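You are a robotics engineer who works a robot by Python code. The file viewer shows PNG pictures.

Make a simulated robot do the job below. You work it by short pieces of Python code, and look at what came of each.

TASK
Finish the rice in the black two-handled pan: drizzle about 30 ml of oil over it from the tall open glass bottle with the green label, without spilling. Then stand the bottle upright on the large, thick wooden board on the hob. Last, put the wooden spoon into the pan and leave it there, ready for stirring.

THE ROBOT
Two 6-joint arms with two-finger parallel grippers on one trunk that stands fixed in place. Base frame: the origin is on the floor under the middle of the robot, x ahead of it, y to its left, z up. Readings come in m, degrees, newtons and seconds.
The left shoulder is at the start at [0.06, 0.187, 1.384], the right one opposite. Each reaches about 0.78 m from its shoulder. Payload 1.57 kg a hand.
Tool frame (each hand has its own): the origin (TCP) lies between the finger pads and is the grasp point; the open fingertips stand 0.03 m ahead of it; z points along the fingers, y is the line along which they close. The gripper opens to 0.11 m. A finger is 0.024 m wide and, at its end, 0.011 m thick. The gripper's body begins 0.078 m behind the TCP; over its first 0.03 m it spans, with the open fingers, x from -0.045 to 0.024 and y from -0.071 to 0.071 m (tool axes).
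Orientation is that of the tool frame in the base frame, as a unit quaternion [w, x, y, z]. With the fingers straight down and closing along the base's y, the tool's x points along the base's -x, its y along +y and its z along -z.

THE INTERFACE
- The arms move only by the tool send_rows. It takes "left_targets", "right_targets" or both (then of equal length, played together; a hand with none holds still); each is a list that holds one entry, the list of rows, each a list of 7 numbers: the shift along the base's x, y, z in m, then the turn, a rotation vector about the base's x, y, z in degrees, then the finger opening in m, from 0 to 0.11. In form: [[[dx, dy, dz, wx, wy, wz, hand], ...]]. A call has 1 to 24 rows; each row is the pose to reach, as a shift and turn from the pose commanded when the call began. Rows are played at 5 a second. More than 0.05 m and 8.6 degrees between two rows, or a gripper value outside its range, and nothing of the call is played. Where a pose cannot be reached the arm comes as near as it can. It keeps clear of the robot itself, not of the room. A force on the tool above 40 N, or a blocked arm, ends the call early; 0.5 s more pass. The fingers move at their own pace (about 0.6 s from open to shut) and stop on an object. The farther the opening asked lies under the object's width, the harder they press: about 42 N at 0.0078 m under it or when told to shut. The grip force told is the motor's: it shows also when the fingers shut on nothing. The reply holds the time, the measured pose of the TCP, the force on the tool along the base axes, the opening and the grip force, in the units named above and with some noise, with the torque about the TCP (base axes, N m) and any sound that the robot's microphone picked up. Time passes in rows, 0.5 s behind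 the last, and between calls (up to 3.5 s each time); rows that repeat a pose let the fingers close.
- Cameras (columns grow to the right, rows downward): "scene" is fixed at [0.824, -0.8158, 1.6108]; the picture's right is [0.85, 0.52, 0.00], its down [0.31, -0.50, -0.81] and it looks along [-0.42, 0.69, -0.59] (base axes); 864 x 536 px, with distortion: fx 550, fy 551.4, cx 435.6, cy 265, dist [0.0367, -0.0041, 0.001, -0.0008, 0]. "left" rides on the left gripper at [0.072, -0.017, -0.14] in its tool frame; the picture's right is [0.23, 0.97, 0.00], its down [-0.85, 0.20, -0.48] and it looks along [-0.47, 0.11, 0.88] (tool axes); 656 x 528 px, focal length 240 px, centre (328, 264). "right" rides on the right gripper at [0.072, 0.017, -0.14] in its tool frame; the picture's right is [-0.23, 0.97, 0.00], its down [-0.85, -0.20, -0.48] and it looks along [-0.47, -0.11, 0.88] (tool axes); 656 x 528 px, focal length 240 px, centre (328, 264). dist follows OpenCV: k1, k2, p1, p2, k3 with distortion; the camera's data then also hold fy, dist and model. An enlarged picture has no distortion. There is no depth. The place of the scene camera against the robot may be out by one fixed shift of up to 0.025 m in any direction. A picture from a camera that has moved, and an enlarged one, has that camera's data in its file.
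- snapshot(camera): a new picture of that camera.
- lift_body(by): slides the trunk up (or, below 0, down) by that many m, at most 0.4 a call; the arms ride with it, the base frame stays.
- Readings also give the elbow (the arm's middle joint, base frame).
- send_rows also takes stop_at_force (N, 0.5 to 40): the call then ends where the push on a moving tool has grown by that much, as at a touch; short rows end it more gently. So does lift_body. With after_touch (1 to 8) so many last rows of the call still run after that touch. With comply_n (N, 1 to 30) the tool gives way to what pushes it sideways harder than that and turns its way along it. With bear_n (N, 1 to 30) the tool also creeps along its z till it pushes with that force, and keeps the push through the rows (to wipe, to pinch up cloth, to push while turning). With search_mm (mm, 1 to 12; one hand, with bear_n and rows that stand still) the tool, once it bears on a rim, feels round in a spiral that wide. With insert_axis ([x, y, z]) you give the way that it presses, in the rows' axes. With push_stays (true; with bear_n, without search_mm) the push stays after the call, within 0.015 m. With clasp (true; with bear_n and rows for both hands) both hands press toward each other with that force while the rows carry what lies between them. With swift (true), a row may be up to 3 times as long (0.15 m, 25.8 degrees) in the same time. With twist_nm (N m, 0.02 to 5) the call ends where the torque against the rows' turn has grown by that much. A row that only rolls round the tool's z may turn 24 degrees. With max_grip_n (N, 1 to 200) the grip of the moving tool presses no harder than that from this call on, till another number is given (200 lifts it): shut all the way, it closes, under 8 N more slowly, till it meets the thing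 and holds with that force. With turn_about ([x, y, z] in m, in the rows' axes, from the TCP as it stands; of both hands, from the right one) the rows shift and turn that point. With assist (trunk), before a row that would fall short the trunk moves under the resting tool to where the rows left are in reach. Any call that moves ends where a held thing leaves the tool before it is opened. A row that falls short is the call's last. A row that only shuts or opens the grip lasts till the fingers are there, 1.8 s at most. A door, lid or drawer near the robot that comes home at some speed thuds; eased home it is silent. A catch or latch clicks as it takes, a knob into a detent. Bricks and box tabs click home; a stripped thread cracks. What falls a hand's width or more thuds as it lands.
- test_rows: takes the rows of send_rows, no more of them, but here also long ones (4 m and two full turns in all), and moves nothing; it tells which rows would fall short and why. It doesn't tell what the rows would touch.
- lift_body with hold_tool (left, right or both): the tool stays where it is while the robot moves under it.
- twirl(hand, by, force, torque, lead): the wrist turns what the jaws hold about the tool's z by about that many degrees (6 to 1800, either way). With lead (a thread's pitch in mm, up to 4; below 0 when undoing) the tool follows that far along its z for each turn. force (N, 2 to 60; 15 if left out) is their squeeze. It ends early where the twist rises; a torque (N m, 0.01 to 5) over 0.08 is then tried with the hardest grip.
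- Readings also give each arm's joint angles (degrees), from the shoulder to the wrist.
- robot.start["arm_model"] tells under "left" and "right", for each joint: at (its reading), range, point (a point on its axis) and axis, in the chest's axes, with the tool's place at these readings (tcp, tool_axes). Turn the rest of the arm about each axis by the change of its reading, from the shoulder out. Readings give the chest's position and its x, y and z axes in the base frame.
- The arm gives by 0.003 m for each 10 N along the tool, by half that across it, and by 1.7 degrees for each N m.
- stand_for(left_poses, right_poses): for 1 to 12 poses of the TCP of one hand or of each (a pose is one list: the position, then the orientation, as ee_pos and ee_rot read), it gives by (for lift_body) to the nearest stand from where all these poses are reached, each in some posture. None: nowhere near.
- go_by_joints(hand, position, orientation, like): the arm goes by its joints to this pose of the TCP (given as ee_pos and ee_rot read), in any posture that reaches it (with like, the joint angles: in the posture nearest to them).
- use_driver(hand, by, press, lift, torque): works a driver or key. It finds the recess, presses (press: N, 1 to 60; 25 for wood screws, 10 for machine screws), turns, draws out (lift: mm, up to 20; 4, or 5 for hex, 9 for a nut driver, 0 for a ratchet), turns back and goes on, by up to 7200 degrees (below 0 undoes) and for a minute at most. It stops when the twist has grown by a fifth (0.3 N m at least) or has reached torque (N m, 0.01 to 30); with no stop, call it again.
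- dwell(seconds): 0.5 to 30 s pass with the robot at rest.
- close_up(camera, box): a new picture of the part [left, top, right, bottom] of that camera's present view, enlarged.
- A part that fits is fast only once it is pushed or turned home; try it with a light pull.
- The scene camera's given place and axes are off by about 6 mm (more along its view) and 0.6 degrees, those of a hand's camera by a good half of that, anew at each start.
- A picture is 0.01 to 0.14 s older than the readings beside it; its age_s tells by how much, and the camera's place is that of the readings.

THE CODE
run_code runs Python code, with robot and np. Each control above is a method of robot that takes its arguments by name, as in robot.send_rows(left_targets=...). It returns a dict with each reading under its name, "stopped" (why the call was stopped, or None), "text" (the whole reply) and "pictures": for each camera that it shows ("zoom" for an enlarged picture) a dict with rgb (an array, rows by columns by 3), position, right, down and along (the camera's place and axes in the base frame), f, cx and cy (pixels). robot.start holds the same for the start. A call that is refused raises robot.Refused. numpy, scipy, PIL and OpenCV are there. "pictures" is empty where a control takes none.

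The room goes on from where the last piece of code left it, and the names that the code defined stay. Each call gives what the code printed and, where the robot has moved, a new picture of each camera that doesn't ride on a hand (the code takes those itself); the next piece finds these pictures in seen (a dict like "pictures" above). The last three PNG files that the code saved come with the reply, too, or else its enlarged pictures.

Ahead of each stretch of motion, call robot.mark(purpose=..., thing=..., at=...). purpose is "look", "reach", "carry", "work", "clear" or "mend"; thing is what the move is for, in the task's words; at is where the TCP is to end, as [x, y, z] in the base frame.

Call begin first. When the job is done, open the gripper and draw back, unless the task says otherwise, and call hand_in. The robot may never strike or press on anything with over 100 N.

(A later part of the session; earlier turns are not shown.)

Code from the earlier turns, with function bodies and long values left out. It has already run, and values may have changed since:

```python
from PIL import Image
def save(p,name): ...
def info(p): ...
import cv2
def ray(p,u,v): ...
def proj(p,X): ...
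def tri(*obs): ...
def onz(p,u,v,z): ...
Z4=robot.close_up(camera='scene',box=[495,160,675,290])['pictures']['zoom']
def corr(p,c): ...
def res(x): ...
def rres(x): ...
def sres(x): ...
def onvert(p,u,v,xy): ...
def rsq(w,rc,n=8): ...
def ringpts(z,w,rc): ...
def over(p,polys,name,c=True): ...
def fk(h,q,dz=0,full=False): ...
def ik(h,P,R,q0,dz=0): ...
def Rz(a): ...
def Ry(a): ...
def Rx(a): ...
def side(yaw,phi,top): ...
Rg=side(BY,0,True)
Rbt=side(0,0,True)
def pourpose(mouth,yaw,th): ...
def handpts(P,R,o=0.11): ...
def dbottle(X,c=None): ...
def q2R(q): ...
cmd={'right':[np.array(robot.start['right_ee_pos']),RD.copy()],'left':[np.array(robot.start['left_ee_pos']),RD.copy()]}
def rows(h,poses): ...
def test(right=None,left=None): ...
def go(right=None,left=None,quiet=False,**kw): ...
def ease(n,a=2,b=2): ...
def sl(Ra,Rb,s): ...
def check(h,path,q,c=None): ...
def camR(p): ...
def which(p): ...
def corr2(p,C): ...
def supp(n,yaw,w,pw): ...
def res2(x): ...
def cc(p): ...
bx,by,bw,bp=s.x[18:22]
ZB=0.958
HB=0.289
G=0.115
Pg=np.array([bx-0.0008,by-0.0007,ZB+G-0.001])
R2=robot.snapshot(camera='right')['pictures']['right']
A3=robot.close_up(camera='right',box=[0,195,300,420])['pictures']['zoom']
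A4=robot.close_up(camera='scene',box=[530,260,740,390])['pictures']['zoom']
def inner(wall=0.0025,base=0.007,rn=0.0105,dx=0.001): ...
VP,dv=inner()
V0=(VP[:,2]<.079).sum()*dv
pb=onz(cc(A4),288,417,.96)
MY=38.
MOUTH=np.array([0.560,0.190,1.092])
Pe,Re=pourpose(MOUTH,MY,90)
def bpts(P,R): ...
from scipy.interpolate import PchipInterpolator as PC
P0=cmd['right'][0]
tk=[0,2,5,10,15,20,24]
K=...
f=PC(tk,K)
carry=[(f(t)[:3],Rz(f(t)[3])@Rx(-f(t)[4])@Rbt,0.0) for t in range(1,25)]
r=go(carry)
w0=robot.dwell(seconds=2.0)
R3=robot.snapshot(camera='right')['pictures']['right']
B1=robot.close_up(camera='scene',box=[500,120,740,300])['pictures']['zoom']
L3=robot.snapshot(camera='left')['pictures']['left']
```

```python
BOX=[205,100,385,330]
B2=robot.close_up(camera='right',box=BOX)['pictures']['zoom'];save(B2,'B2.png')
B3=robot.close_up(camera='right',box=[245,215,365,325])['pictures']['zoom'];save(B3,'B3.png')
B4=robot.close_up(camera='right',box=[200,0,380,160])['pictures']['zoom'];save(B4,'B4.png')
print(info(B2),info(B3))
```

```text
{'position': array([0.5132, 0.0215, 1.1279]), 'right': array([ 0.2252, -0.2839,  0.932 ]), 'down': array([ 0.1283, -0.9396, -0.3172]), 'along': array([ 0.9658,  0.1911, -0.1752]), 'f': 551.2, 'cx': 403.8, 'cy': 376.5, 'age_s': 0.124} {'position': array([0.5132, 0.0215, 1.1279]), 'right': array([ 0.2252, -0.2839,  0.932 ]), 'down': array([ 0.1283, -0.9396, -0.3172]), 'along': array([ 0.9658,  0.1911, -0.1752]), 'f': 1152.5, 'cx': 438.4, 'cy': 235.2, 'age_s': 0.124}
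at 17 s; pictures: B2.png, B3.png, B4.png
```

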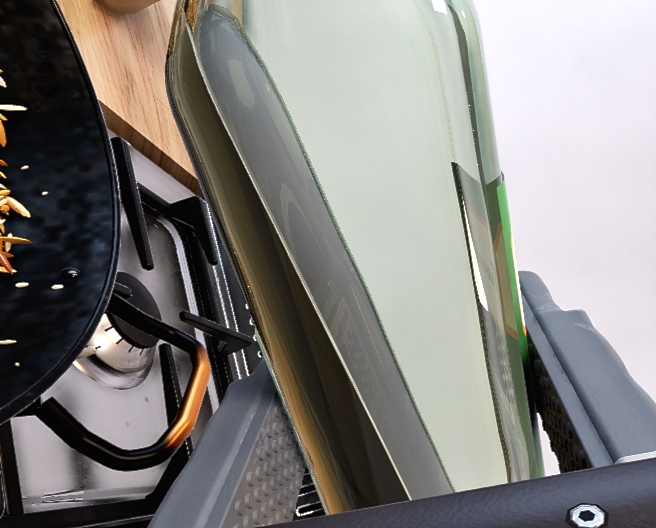

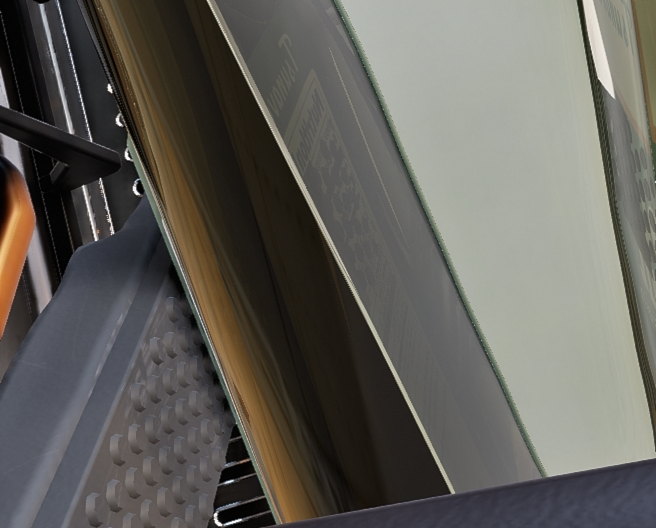

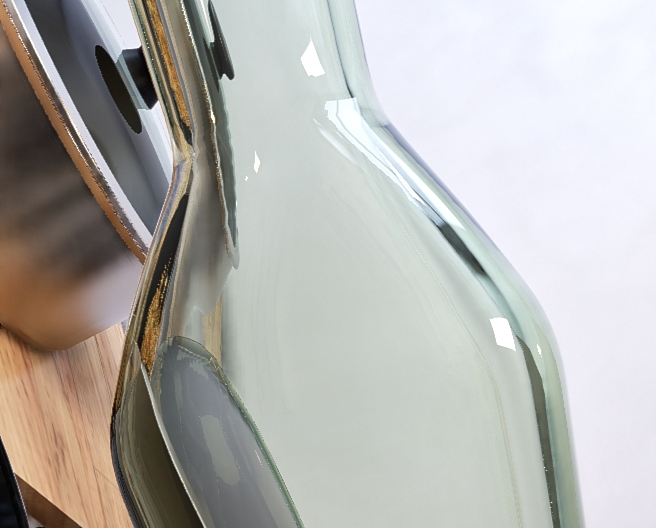

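```python
from scipy.ndimage import gaussian_filter
def bframe(r):
    R=q2R(r['right_ee_rot'])@Rbt.T;return np.array(r['right_ee_pos'])-R[:,2]*G,R
# camera in bottle frame, from the moment of the grasp
ob=np.array([bx,by,ZB]);Rb0=Rz(9.05)
c_=cc(R2);CAMB={'position':(c_['position']-ob)@Rb0,**{k:c_[k]@Rb0 for k in('right','down','along')}}
print(CAMB)
def inb(p):q=dict(p);q.update(CAMB);return q
WI=0.0285
def xface(y):return WI*(1-np.minimum(np.abs(y/WI),.999)**4.4)**(1/4.4)
VS=VP[np.random.RandomState(1).permutation(len(VP))[:160000]];dvs=dv*len(VP)/len(VS)
def gauge(p,th,dbg=None):
    g=np.log(gaussian_filter(p['rgb'].astype(float).mean(2),1.0)+15).astype(np.float32)
    pb=inb(p);out=[];im=p['rgb'].copy()
    for sgn,zs in((-1,np.linspace(.108,.145,40)),(1,np.linspace(.07,.125,40))):
        best=None;y0=np.arange(-.002,.020,.0001)
        for sl_ in 1/np.tan(np.radians(th+np.arange(-3,3.01,.25))):
            Y=y0[:,None]+sl_*(zs[None]-.11);X=np.stack([sgn*xface(Y),Y,zs[None]+0*Y],-1)
            uv=proj(pb,X.reshape(-1,3)).reshape(*Y.shape,2).astype(np.float32)
            pr=cv2.remap(g,uv[...,0],uv[...,1],cv2.INTER_LINEAR,borderMode=cv2.BORDER_REPLICATE).mean(1)
            d=-np.gradient(pr)
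            if sgn>0:d=d*(np.abs(y0-out[0][0])<.004)
            i=d.argmax()
            if best is None or d[i]>best[0]:best=(d[i],y0[i],sl_,uv[i])
        sc,y,sl_,uv=best
        ym=y+sl_*(zs.mean()-.11);s0=1/np.tan(np.radians(th))
        V=(VS[:,1]>ym+s0*(VS[:,2]-zs.mean())).sum()*dvs
        out.append((round(y,5),round(np.degrees(np.arctan2(1,sl_)),2),round(float(sc),3),round(V,1)))
        for u in uv[::4]:cv2.circle(im,(int(round(u[0])),int(round(u[1]))),2,(255,0,255),-1)
    if dbg:Image.fromarray(im).save(dbg)
    return out
def tilt(r):return np.degrees(np.arccos(bframe(r)[1][2,2]))
import time;t=time.time()
print(tilt(w0),gauge(B3,tilt(w0),'g.png'),time.time()-t)
o_,R_=bframe(w0);m=o_+R_[:,2]*HB;print('mouth',m,proj(cc(B1),m))
```

```text
{'position': array([-0.1406, -0.0157,  0.1879]), 'right': array([ 0.0076, -0.9739, -0.2265]), 'down': array([-0.482 ,  0.1948, -0.8543]), 'along': array([ 0.8762,  0.1157, -0.4679])}
81.87090494348726 [(np.float64(0.0086), np.float64(81.62), 0.388, np.float64(210.5)), (np.float64(0.0085), np.float64(82.62), 0.088, np.float64(210.5))] 0.19037103652954102
mouth [0.5609 0.1898 1.1251] [[348.2613 125.4249]]
at 17 s; pictures: g.png
```

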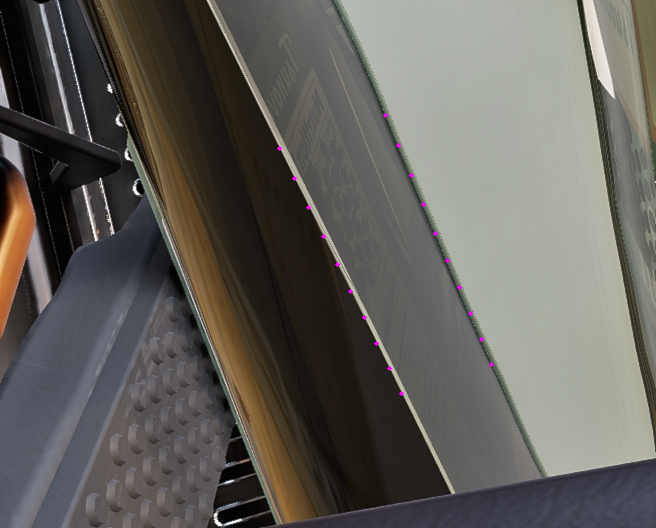

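```python
GB=[245,215,365,325]
U=Rz(MY)[:,0]
def pp(th,s):
    return (Pe+U*s+[0,0,-0.003],Rz(MY)@Rx(-th)@Rbt,0.0)
def toward(pose,n,a=1,b=1):
    P0,R0_=cmd['right'];return [(P0+(pose[0]-P0)*e,sl(R0_,pose[1],e),pose[2]) for e in ease(n,a,b)]
test([pp(87.5,-.035),pp(91,0),pp(93,.03),pp(82,.03)])
robot.mark(purpose='work',thing='drizzle oil from the bottle over the rice',at=[float(v) for v in pp(90,.02)[0]])
r=go(toward(pp(87.8,-.035),7,2,3),quiet=True)
B5=robot.close_up(camera='right',box=GB);print(B5.keys());B5=B5['pictures']['zoom']
print(r['clock'],r['stopped'],tilt(r),gauge(B5,tilt(r),'g.png'))
R4=robot.snapshot(camera='right')['pictures']['right'];save(R4,'R4.png')
L4=robot.close_up(camera='left',box=[230,185,390,310])['pictures']['zoom'];save(L4,'L4.png')
```

```text
every row is in reach
dict_keys(['stopped', 'text', '4.80 times; it has an f, cx and cy of its own', 'pictures'])
18.5 None 87.82694251459567 [(np.float64(0.0084), np.float64(87.58), 0.352, np.float64(210.7)), (np.float64(0.0084), np.float64(88.58), 0.135, np.float64(209.7))]
at 19 s; pictures: scene, g.png, R4.png, L4.png
```

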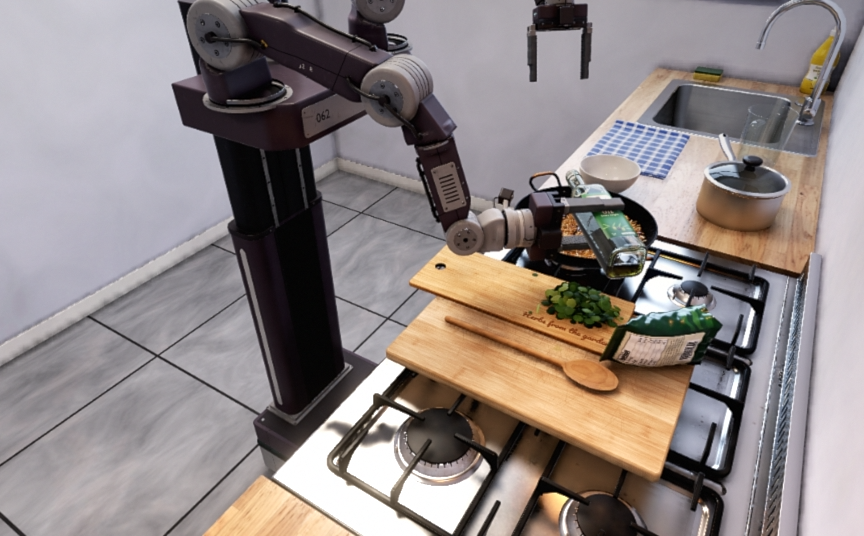

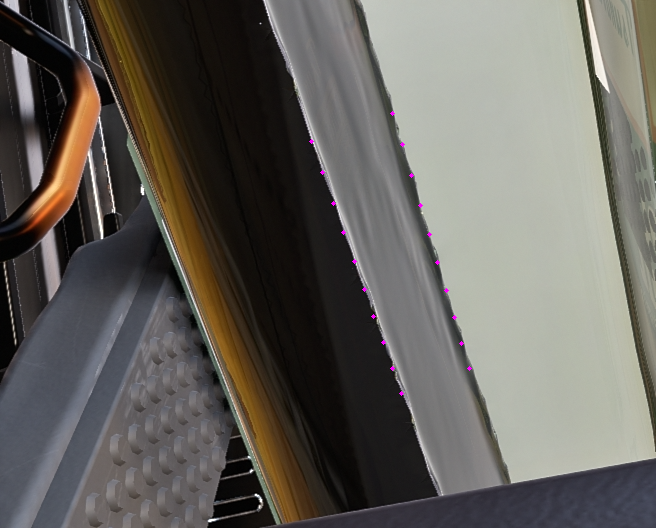

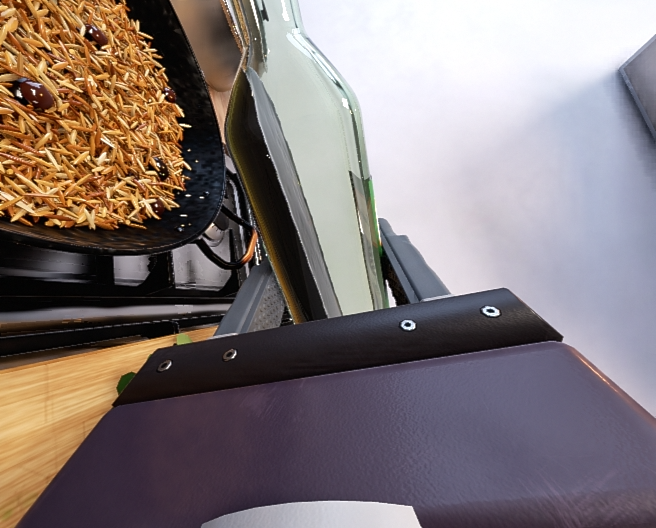

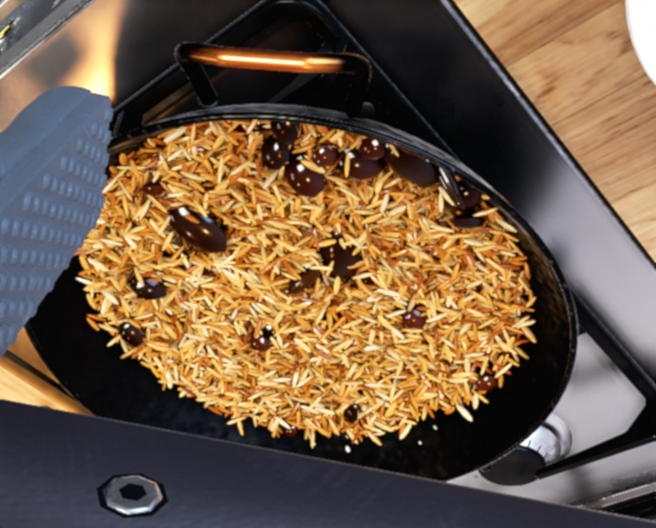

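```python
Vb=210.4;th=87.8;sw=-.035;hist=[(r['clock'],0.0)];rate=0;pics=[];Lp=None
for it in range(22):
    if it==0:th+=1.4
    elif rate<1.5:th+=0.6
    elif rate<3.5:th+=0.3
    elif rate>7:th-=0.3
    th=min(th,94);sw=min(sw+.007,.03)
    r=go(toward(pp(th,sw),3,0,0),quiet=True)
    p=robot.close_up(camera='right',box=GB)['pictures']['zoom'];pics.append((p,tilt(r)))
    g_=gauge(p,tilt(r));out=Vb-(g_[0][3]+g_[1][3])/2
    dt=r['clock']-hist[-1][0];rate=max(0,(out-hist[-1][1])/dt);hist.append((r['clock'],out))
    print(it,r['clock'],round(th,1),round(tilt(r),2),[float(g[3]) for g in g_],[float(g[1]) for g in g_],'out',round(out,1),'rate',round(rate,1),r['right_contact_force'][2])
    if r['stopped'] or abs(g_[0][3]-g_[1][3])>12 or out+rate*(0.5+dt/2)>=30.5:break
    if Lp is None and out>6:Lp=robot.close_up(camera='left',box=[230,185,390,310])['pictures']['zoom']
Pb=pp(82,sw);Pb=(Pb[0]+[0,0,.006],Pb[1],0.0)
r=go(toward(Pb,4,0,2),quiet=True)
w1=robot.dwell(seconds=2.0);print(w1['clock'],w1['right_mean force'],w1['left_mean force'])
B6=robot.close_up(camera='right',box=GB)['pictures']['zoom'];print(tilt(w1),gauge(B6,tilt(w1),'g.png'))
if Lp is not None:save(Lp,'Lp.png')
L5=robot.close_up(camera='left',box=[230,185,390,310])['pictures']['zoom'];save(L5,'L5.png')
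```

```text
0 20.3 89.2 89.13 [211.6, 215.4] [88.88, 89.38] out -3.1 rate 0 -4.6
1 22.0 89.8 89.56 [214.7, 217.0] [90.06, 90.31] out -5.4 rate 0 -4.9
2 23.5 90.4 90.18 [215.5, 217.9] [90.18, 90.68] out -6.3 rate 0 -5.5
3 24.9 91.0 91.2 [219.5, 225.2] [91.45, 91.2] out -11.9 rate 0 -5.1
4 26.6 91.6 91.59 [220.9, 227.9] [91.84, 92.09] out -14.0 rate 0 -4.8
5 28.6 92.2 92.25 [213.4, 215.1] [92.25, 93.5] out -3.8 rate 5.1 -4.1
6 30.5 92.2 92.28 [213.1, 203.4] [92.53, 92.53] out 2.2 rate 3.2 -5.1
7 32.6 92.5 92.61 [209.4, 193.9] [92.61, 93.36] out 8.8 rate 3.1 -5.3
37.1 [0.04, -0.11, -4.94] [0.15, -0.18, 0.01]
82.02138408124785 [(np.float64(0.0107), np.float64(81.52), 0.396, np.float64(185.6)), (np.float64(0.0106), np.float64(82.77), 0.086, np.float64(186.6))]
at 37 s; pictures: scene, g.png, L5.png
```

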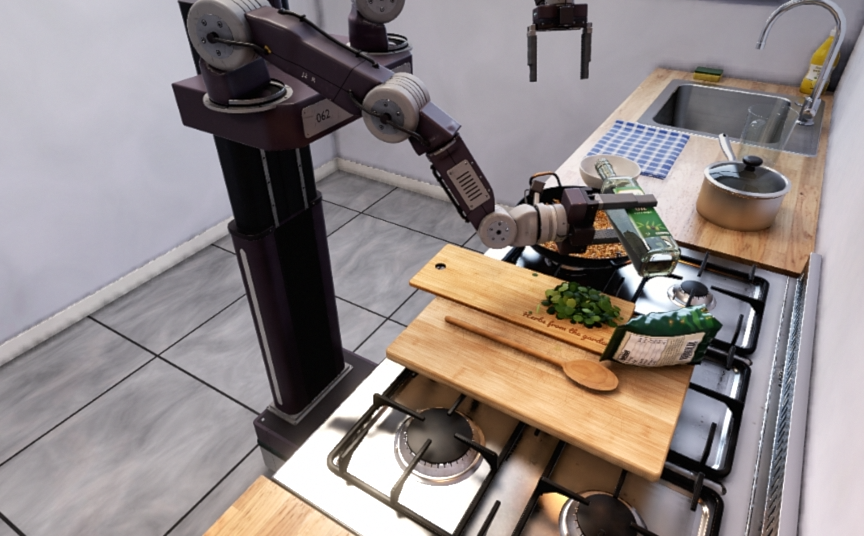

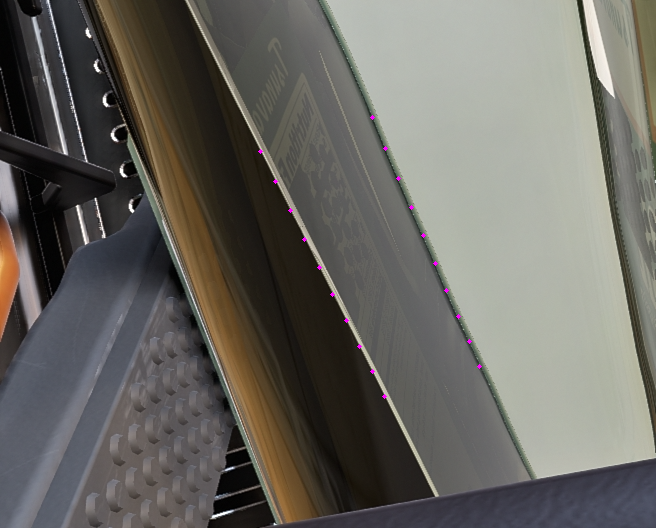

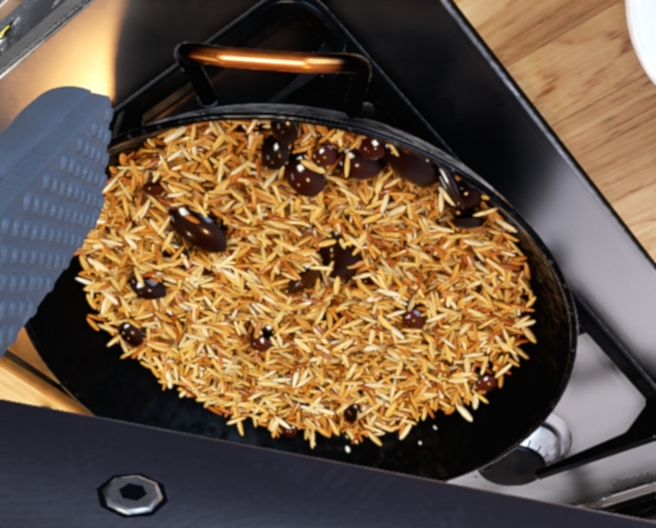

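```python
ims=[]
for i,(p,t_) in enumerate(pics):
    gauge(p,t_,'tmp.jpg');ims.append(np.array(Image.open('tmp.jpg'))[:,130:560])
Image.fromarray(np.vstack([np.hstack(ims[:4]),np.hstack(ims[4:8])])).save('m.png')
B7=robot.close_up(camera='right',box=GB)['pictures']['zoom'];print(gauge(B7,tilt(w1)))
R5=robot.snapshot(camera='right')['pictures']['right'];save(R5,'R5.png')
B8=robot.close_up(camera='scene',box=[500,120,740,300])['pictures']['zoom'];save(B8,'B8.png')
```

```text
[(np.float64(0.0107), np.float64(81.52), 0.396, np.float64(185.6)), (np.float64(0.0106), np.float64(82.77), 0.086, np.float64(186.6))]
at 37 s; pictures: m.png, R5.png, B8.png
```

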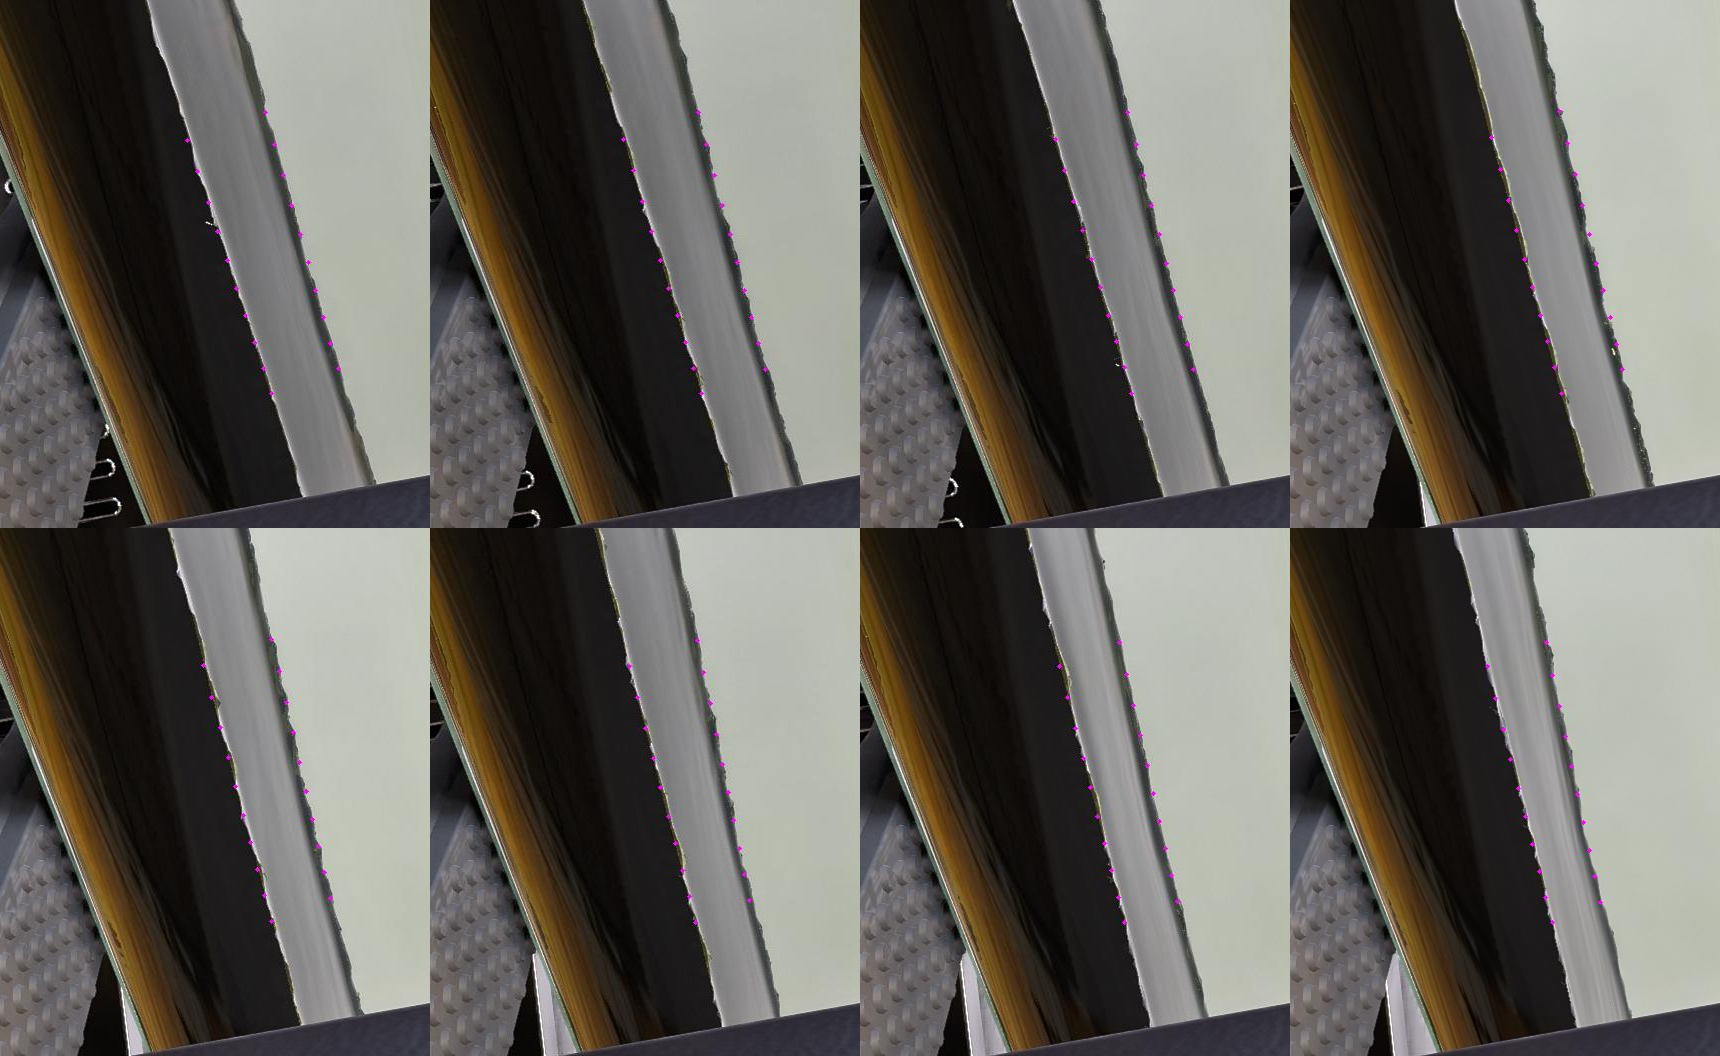

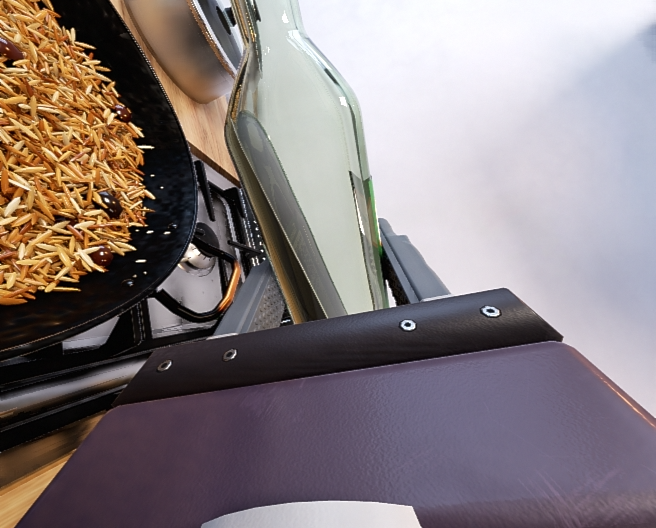

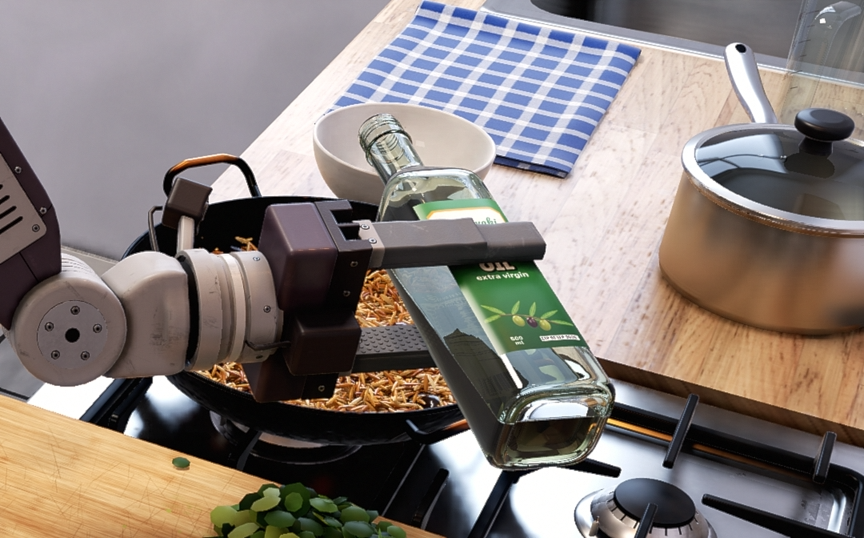

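```python
from scipy.interpolate import RegularGridInterpolator as RGI
from scipy.optimize import brentq
ths=np.arange(81,95.1,.5);Vs=np.arange(140,231,5.)
LVL=np.array([np.sort(VS[:,2]*np.cos(np.radians(t_))-VS[:,1]*np.sin(np.radians(t_)))[(Vs/dvs).astype(int)] for t_ in ths])
def lev(t_,V):
    i=min(int((t_-81)/.5),len(ths)-2);a=(t_-ths[i])/.5
    return np.interp(V,Vs,LVL[i]*(1-a)+LVL[i+1]*a)
def simu(T,TH,V,k,n,h0,ref):
    for t in np.arange(T[0],T[-1],.05):
        a=np.interp(t,T,TH);ar=np.radians(a)
        lip=HB*np.cos(ar)-.0105*np.sin(ar)
        if ref:lip=max(lip,.229*np.cos(ar)-.0105*np.sin(ar))
        V-=k*max(0,(lev(a,V)-lip)*1000-h0)**n*.05
    return V
ce=[20.3,22.0,23.5,24.9,26.6,28.6,30.5,32.6];te=[89.13,89.56,90.18,91.2,91.59,92.25,92.28,92.61]
T=[18.5];TH=[87.8]
for c_,t_ in zip(ce,te):T+=[c_-.85,c_-.25];TH+=[TH[-1],t_]
T+=[33.7,34.4];TH+=[92.61,82]
prof=[83.5,86,88.5,90.4,91.6,92.2,92.5]+[92.6]*9+[89.5,85.8,83.3,82]
for ref in(0,1):
  for n in(1.5,2.5):
    for h0 in(0,2,3.5,5):
        try:
            k=brentq(lambda k:216-simu(T,TH,216,k,n,h0,ref)-24.4,1e-4,30)
            print(ref,n,h0,round(k,3),'topup',round(191.6-simu(np.arange(len(prof)+1)*.2,[82]+prof,191.6,k,n,h0,ref),1))
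        except Exception as e:print(ref,n,h0,'-')
```

```text
0 1.5 0 0.13 topup 6.1
0 1.5 2 0.215 topup 6.2
0 1.5 3.5 0.353 topup 6.2
0 1.5 5 0.701 topup 6.0
0 2.5 0 0.018 topup 6.2
0 2.5 2 0.039 topup 6.1
0 2.5 3.5 0.084 topup 5.9
0 2.5 5 0.242 topup 5.5
1 1.5 0 0.217 topup 5.4
1 1.5 2 0.477 topup 5.1
1 1.5 3.5 1.241 topup 4.5
1 1.5 5 17.767 topup 1.2
1 2.5 0 0.044 topup 5.1
1 2.5 2 0.149 topup 4.7
1 2.5 3.5 0.683 topup 3.7
1 2.5 5 -
at 37 s; pictures: none, as the robot has not moved
```

```python
prof=[83.5,86,88.5,90.4,91.6,92.2,92.5]+[92.6]*10+[89.5,85.8,83.3,82]
tp=[]
for a,e in zip(prof,ease(len(prof),2,2)):
    P,R,o=pp(a,.03*(1-e));tp.append((P+[0,0,.006*(92.6-a)/10.6],R,o))
robot.mark(purpose='work',thing='drizzle the last of the 30 ml of oil over the rice',at=[float(v) for v in tp[-1][0]])
r=go(tp,quiet=True)
w2=robot.dwell(seconds=2.0);print(r['stopped'],w2['clock'],w2['right_mean force'],w2['left_mean force'])
B9=robot.close_up(camera='right',box=GB)['pictures']['zoom'];print(tilt(w2),gauge(B9,tilt(w2),'g.png'))
L6=robot.close_up(camera='left',box=[230,185,390,310])['pictures']['zoom'];save(L6,'L6.png')
```

```text
None 44.2 [0.07, -0.15, -5.0] [0.15, -0.1, -0.07]
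82.27231745224006 [(np.float64(0.0112), np.float64(81.77), 0.401, np.float64(179.8)), (np.float64(0.0112), np.float64(82.77), 0.086, np.float64(180.2))]
at 44 s; pictures: scene, g.png, L6.png
```

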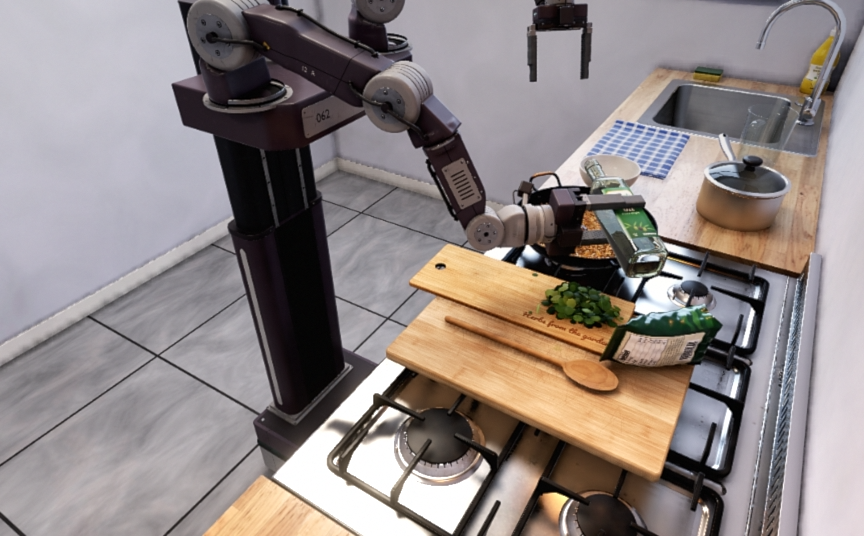

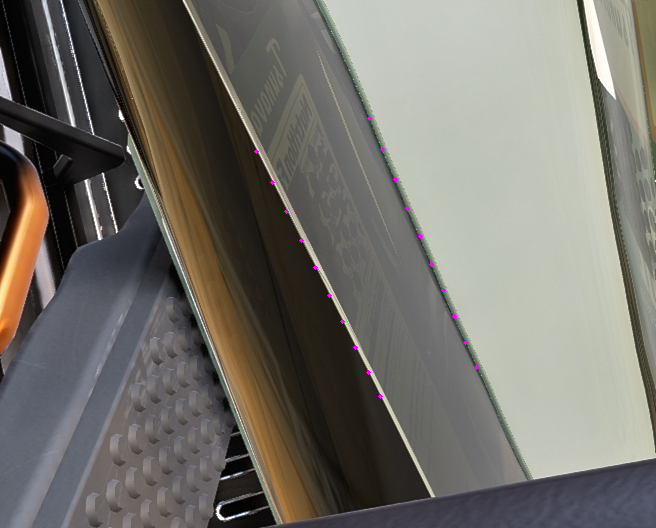

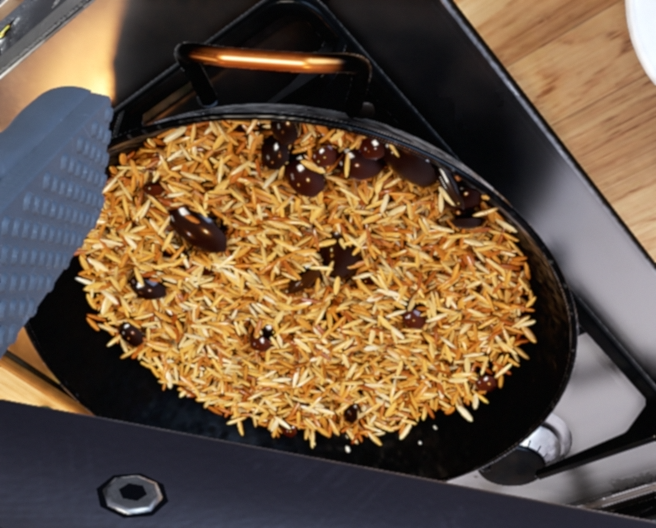

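```python
PLc=np.array([0.634,-0.263])
Pp_=np.array([PLc[0]-.0008,PLc[1]-.0007,Pg[2]])
P0=cmd['right'][0]
tk=[0,3,7,12,17,21,24]
K=np.array([[*P0,MY,82],[.664,.048,1.115,37,72],[.652,.005,1.15,33,48],[.634,-.12,1.172,22,19],[.631,-.235,1.14,11.5,1.5],[Pp_[0],Pp_[1],1.098,9,0],[Pp_[0],Pp_[1],Pp_[2]+.008,9,0]])
f=PC(tk,K)
back=[(f(t)[:3],Rz(f(t)[3])@Rx(-f(t)[4])@Rbt,0.0) for t in range(1,25)]
q=check('right',back,w2['right_joint angles'])
for P,R,o in back[::2]:
    b,m=bpts(P,R);print('low bottle',b[b[:,2].argmin()],'maxx',b[b[:,0].argmax()],'mouth',m)
test(back)
```

```text
[0.6666 0.0522 1.1011] [-12.  99.  54. 152.  65. -67.] 0.0 wrist [ 0.47 -0.1   1.1 ] db 0.19 step 0.006 2.6
[0.6654 0.0505 1.1078] [-12.  97.  57. 152.  66. -64.] 0.0 wrist [ 0.47 -0.1   1.11] db 0.188 step 0.007 3.4
[0.664 0.048 1.115] [-12.  94.  61. 153.  67. -61.] 0.0 wrist [ 0.47 -0.1   1.12] db 0.184 step 0.008 4.0
[0.6619 0.0425 1.1236] [-12.  92.  65. 154.  69. -57.] 0.0 wrist [ 0.47 -0.1   1.12] db 0.177 step 0.01 5.1
[0.6589 0.0325 1.1333] [-11.  89.  70. 154.  71. -52.] 0.0 wrist [ 0.46 -0.11  1.13] db 0.165 step 0.014 6.2
[0.6554 0.0195 1.1426] [-10.  86.  75. 154.  73. -46.] 0.0 wrist [ 0.45 -0.12  1.14] db 0.149 step 0.016 6.7
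[0.652 0.005 1.15 ] [ -9.  84.  79. 155.  75. -41.] 0.0 wrist [ 0.45 -0.13  1.15] db 0.133 step 0.017 6.4
[ 0.6482 -0.0136  1.1561] [ -7.  82.  84. 155.  77. -36.] 0.0 wrist [ 0.44 -0.14  1.16] db 0.114 step 0.02 6.3
[ 0.6438 -0.0382  1.162 ] [ -5.  80.  88. 155.  79. -31.] 0.0 wrist [ 0.43 -0.16  1.16] db 0.091 step 0.026 6.6
[ 0.6395 -0.0659  1.1671] [ -2.  78.  92. 155.  81. -25.] 0.0 wrist [ 0.42 -0.18  1.17] db 0.065 step 0.028 6.6
[ 0.636  -0.094   1.1707] [  1.  77.  95. 154.  83. -20.] 0.0 wrist [ 0.41 -0.19  1.17] db 0.04 step 0.029 6.2
[ 0.634 -0.12   1.172] [  4.  77.  96. 154.  84. -16.] 0.0 wrist [ 0.41 -0.21  1.17] db 0.018 step 0.026 5.4
[ 0.633  -0.1456  1.17  ] [  7.  77.  97. 153.  84. -12.] 0.0 wrist [ 0.4  -0.23  1.17] db 0.003 step 0.026 5.1
[ 0.6322 -0.1726  1.1646] [ 10.  78.  96. 153.  85.  -7.] 0.0 wrist [ 0.4  -0.24  1.16] db 0.0 step 0.028 5.1
[ 0.6316 -0.1983  1.157 ] [ 12.  79.  95. 153.  85.  -3.] 0.0 wrist [ 0.4  -0.26  1.16] db 0.0 step 0.027 4.6
[ 0.6311 -0.22    1.1485] [ 15.  81.  93. 152.  85.  -0.] 0.0 wrist [ 0.39 -0.27  1.15] db 0.0 step 0.023 3.6
[ 0.631 -0.235  1.14 ] [ 16.  83.  91. 152.  85.   1.] 0.0 wrist [ 0.39 -0.28  1.14] db 0.0 step 0.017 2.1
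[ 0.6313 -0.2455  1.1303] [ 17.  85.  89. 152.  84.   2.] 0.0 wrist [ 0.39 -0.29  1.13] db 0.0 step 0.014 1.1
[ 0.6321 -0.2547  1.1188] [ 18.  87.  86. 152.  84.   3.] 0.0 wrist [ 0.39 -0.3   1.12] db 0.0 step 0.015 0.9
[ 0.6329 -0.2612  1.1073] [ 19.  90.  83. 152.  83.   3.] 0.0 wrist [ 0.39 -0.3   1.11] db 0.0 step 0.013 0.6
[ 0.6332 -0.2637  1.098 ] [ 19.  92.  81. 152.  83.   4.] 0.0 wrist [ 0.39 -0.3   1.1 ] db 0.0 step 0.01 0.2
[ 0.6332 -0.2637  1.0909] [ 19.  93.  79. 152.  83.   4.] 0.0 wrist [ 0.39 -0.3   1.09] db 0.0 step 0.007 0.0
[ 0.6332 -0.2637  1.0848] [ 19.  94.  77. 152.  83.   4.] 0.0 wrist [ 0.39 -0.3   1.08] db 0.0 step 0.006 0.0
[ 0.6332 -0.2637  1.08  ] [ 19.  95.  76. 152.  82.   4.] 0.0 wrist [ 0.39 -0.3   1.08] db 0.0 step 0.005 0.0
low bottle [ 0.7097 -0.0506  1.0514] maxx [ 0.7621 -0.0235  1.1084] mouth [0.5617 0.1873 1.1332]
low bottle [ 0.7013 -0.0496  1.0519] maxx [ 0.7584 -0.0291  1.107 ] mouth [0.5644 0.1802 1.1688]
low bottle [ 0.6853 -0.0546  1.0519] maxx [ 0.7489 -0.044   1.1026] mouth [0.5708 0.1563 1.2181]
low bottle [ 0.6637 -0.0662  1.0515] maxx [ 0.7334 -0.0672  1.0946] mouth [0.5816 0.1134 1.2664]
low bottle [ 0.6397 -0.0902  1.0517] maxx [ 0.7133 -0.1031  1.0854] mouth [0.5944 0.0503 1.3034]
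low bottle [ 0.6178 -0.1242  1.0538] maxx [ 0.6925 -0.1487  1.0772] mouth [ 0.607  -0.0299  1.3298]
low bottle [ 0.606  -0.156   1.0514] maxx [ 0.6795 -0.1893  1.0659] mouth [ 0.6184 -0.1046  1.3384]
low bottle [ 0.5992 -0.1895  1.0396] maxx [ 0.6701 -0.2304  1.0457] mouth [ 0.6269 -0.1806  1.3301]
low bottle [ 0.5974 -0.2153  1.0243] maxx [ 0.6658 -0.2606  1.0258] mouth [ 0.6301 -0.2305  1.3139]
low bottle [ 0.5987 -0.2319  1.0035] maxx [ 0.6657 -0.2792  1.004 ] mouth [ 0.6319 -0.2535  1.2928]
low bottle [ 0.6091 -0.2969  0.983 ] maxx [ 0.6664 -0.2878  0.983 ] mouth [ 0.6332 -0.2637  1.272 ]
low bottle [ 0.6091 -0.2969  0.9698] maxx [ 0.6664 -0.2878  0.9698] mouth [ 0.6332 -0.2637  1.2588]
every row is in reach
at 44 s; pictures: scene
```

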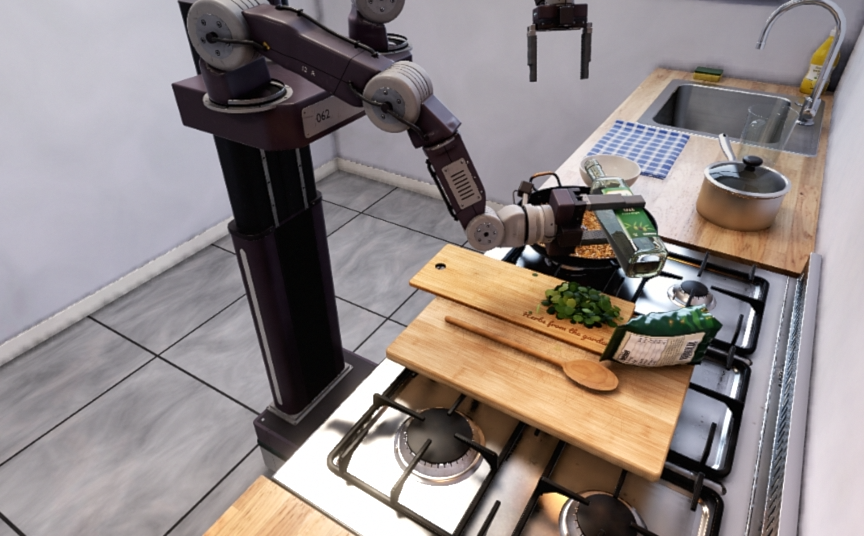

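```python
robot.mark(purpose='carry',thing='oil bottle, to stand upright on the large thick wooden board',at=[float(v) for v in Pp_])
r=go(back,quiet=True);print(r['stopped'],r['right_ee_pos'],r['right_contact_force'],tilt(r))
if not r['stopped']:
    r=go([(Pp_+[0,0,d],Rg,0.0) for d in (.005,.003,.001,-.0005,-.002,-.0035,-.005)],stop_at_force=4.0)
B10=robot.close_up(camera='scene',box=[440,200,640,420])['pictures']['zoom'];save(B10,'B10.png')
B11=robot.close_up(camera='scene',box=[495,160,675,290])['pictures']['zoom'];save(B11,'B11.png')
```

```text
None [0.6333, -0.2615, 1.0815] [-0.1, 0.2, -4.3] 0.16201244359705624
right err [-0.0005  0.0016  0.0074] [0.     0.     0.2447]
clock: 52.0
left_ee_pos: [0.3882, 0.4306, 1.2204]
left_ee_rot: [0.157, 0.417, 0.892, -0.074]
left_contact_force: [0.1, -0.4, 0.1]
left_torque: [-0.01, 0.04, 0.0]
left_opening: 0.1101
left_gripper_force: 0.1
left_joint angles: [48.4, 37.3, 0.0, 93.9, 24.6, 54.5, -113.8]
left_elbow: [0.1956, 0.3395, 1.5914]
right_ee_pos: [0.6327, -0.2621, 1.0744]
right_ee_rot: [-0.057, 0.705, 0.057, 0.705]
right_contact_force: [0.4, -0.2, 0.3]
right_torque: [0.0, 0.01, 0.01]
right_opening: 0.0617
right_gripper_force: 42.0
right_joint angles: [19.1, 96.4, 0.0, 75.1, 151.4, 82.6, 4.0]
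right_elbow: [0.326, -0.2785, 1.3204]
right joints allow a turn about the tool's z of: [160.0, -170.0]
trunk travel left (down, up): [-0.912, 0.078]
chest position: [0.0011, 0.0004, 1.3824]
chest axes: [[1.0, 0.0, -0.0016], [0.0, 1.0, -0.0004], [0.0016, 0.0004, 1.0]]
stopped in row 7 (right hand): the force on the tool changed by as much as was asked; the commanded pose now lies on the row's line, as far along as the tool got
at 52 s; pictures: scene, B10.png, B11.png
```

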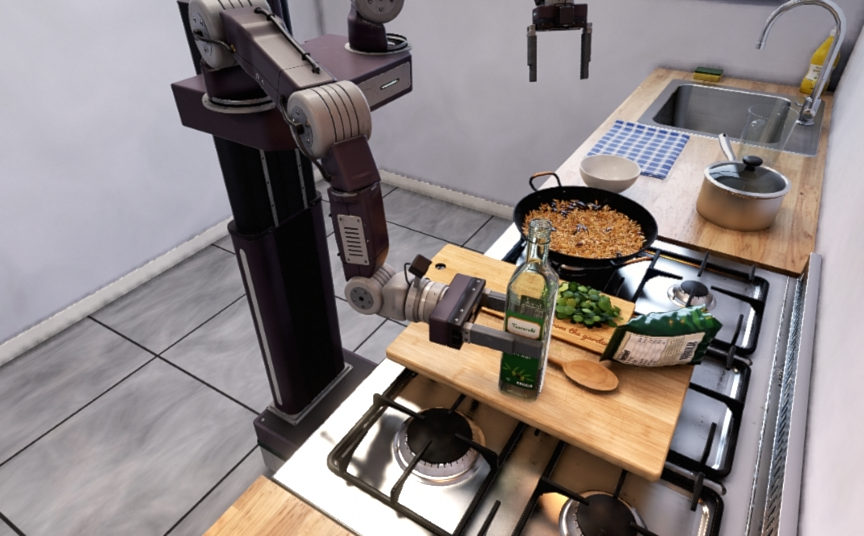

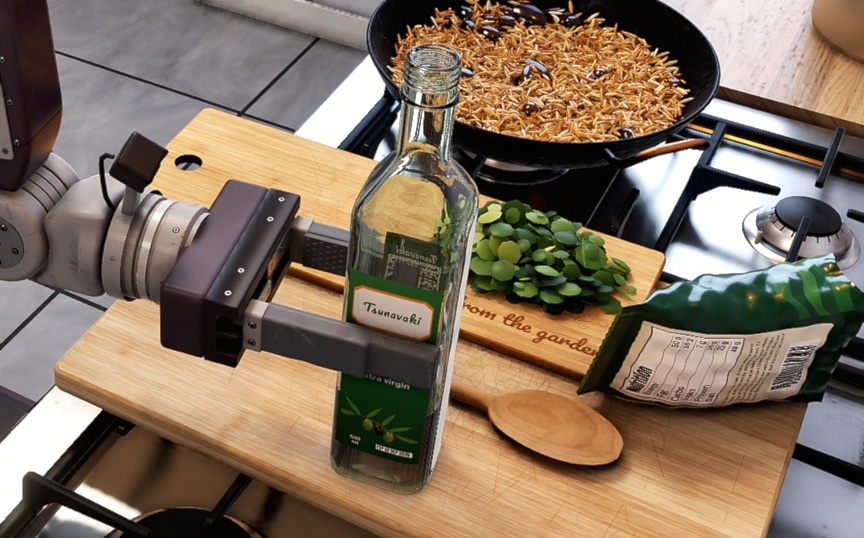

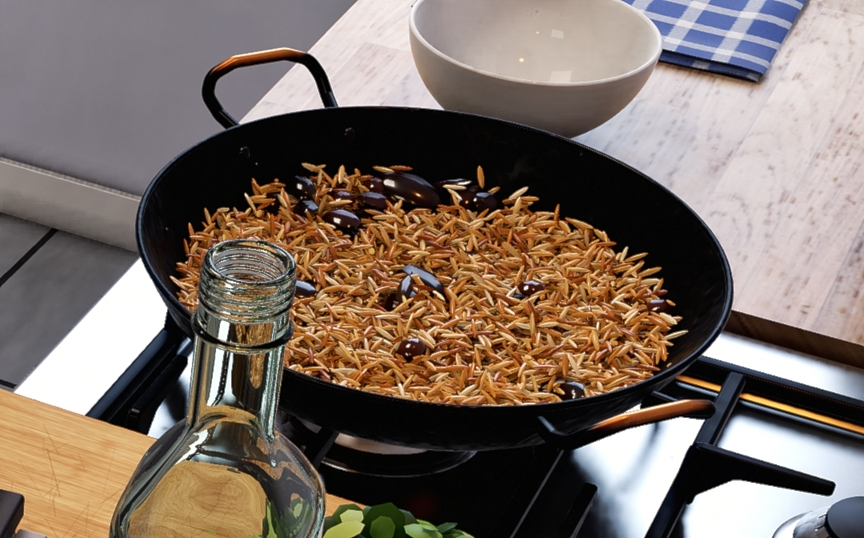

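```python
rplace=r
cmd['right']=[np.array([Pp_[0],Pp_[1],1.0735]),Rg.copy()]
P0=cmd['right'][0];Pw=P0-Rg[:,2]*.11+[0,0,.008]
robot.mark(purpose='clear',thing='oil bottle standing on the thick board',at=[float(v) for v in Pw])
r=go([(P0,Rg,0.10)]+[(P0+(Pw-P0)*e,Rg,0.10) for e in ease(6,2,1)])
A5=robot.close_up(camera='right',box=[285,215,410,325])['pictures']['zoom'];save(A5,'A5.png')
A6=robot.close_up(camera='scene',box=[430,290,640,410])['pictures']['zoom'];save(A6,'A6.png')
A7=robot.close_up(camera='right',box=[0,230,240,430])['pictures']['zoom'];save(A7,'A7.png')
```

```text
right err [ 0.0001  0.0007 -0.0007] [0.2423 0.0191 0.0025]
clock: 54.1
left_ee_pos: [0.3885, 0.4304, 1.2203]
left_ee_rot: [0.157, 0.417, 0.892, -0.074]
left_contact_force: [0.3, -0.1, 0.4]
left_torque: [-0.02, 0.04, 0.01]
left_opening: 0.1101
left_gripper_force: 0.0
left_joint angles: [48.3, 37.4, 0.0, 93.7, 24.5, 54.5, -113.6]
left_elbow: [0.1908, 0.3397, 1.5906]
right_ee_pos: [0.5247, -0.2802, 1.0808]
right_ee_rot: [-0.057, 0.705, 0.054, 0.705]
right_contact_force: [0.5, 0.0, 0.2]
right_torque: [0.02, -0.02, 0.01]
right_opening: 0.1006
right_gripper_force: 0.0
right_joint angles: [30.4, 93.3, 0.0, 99.8, 139.9, 100.2, -8.3]
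right_elbow: [0.3057, -0.3321, 1.3344]
right joints allow a turn about the tool's z of: [180.0, -160.0]
trunk travel left (down, up): [-0.912, 0.078]
chest position: [0.0019, 0.001, 1.3828]
chest axes: [[1.0, 0.0, -0.0012], [0.0, 1.0, -0.0003], [0.0012, 0.0003, 1.0]]
at 54 s; pictures: scene, A5.png, A6.png, A7.png
```

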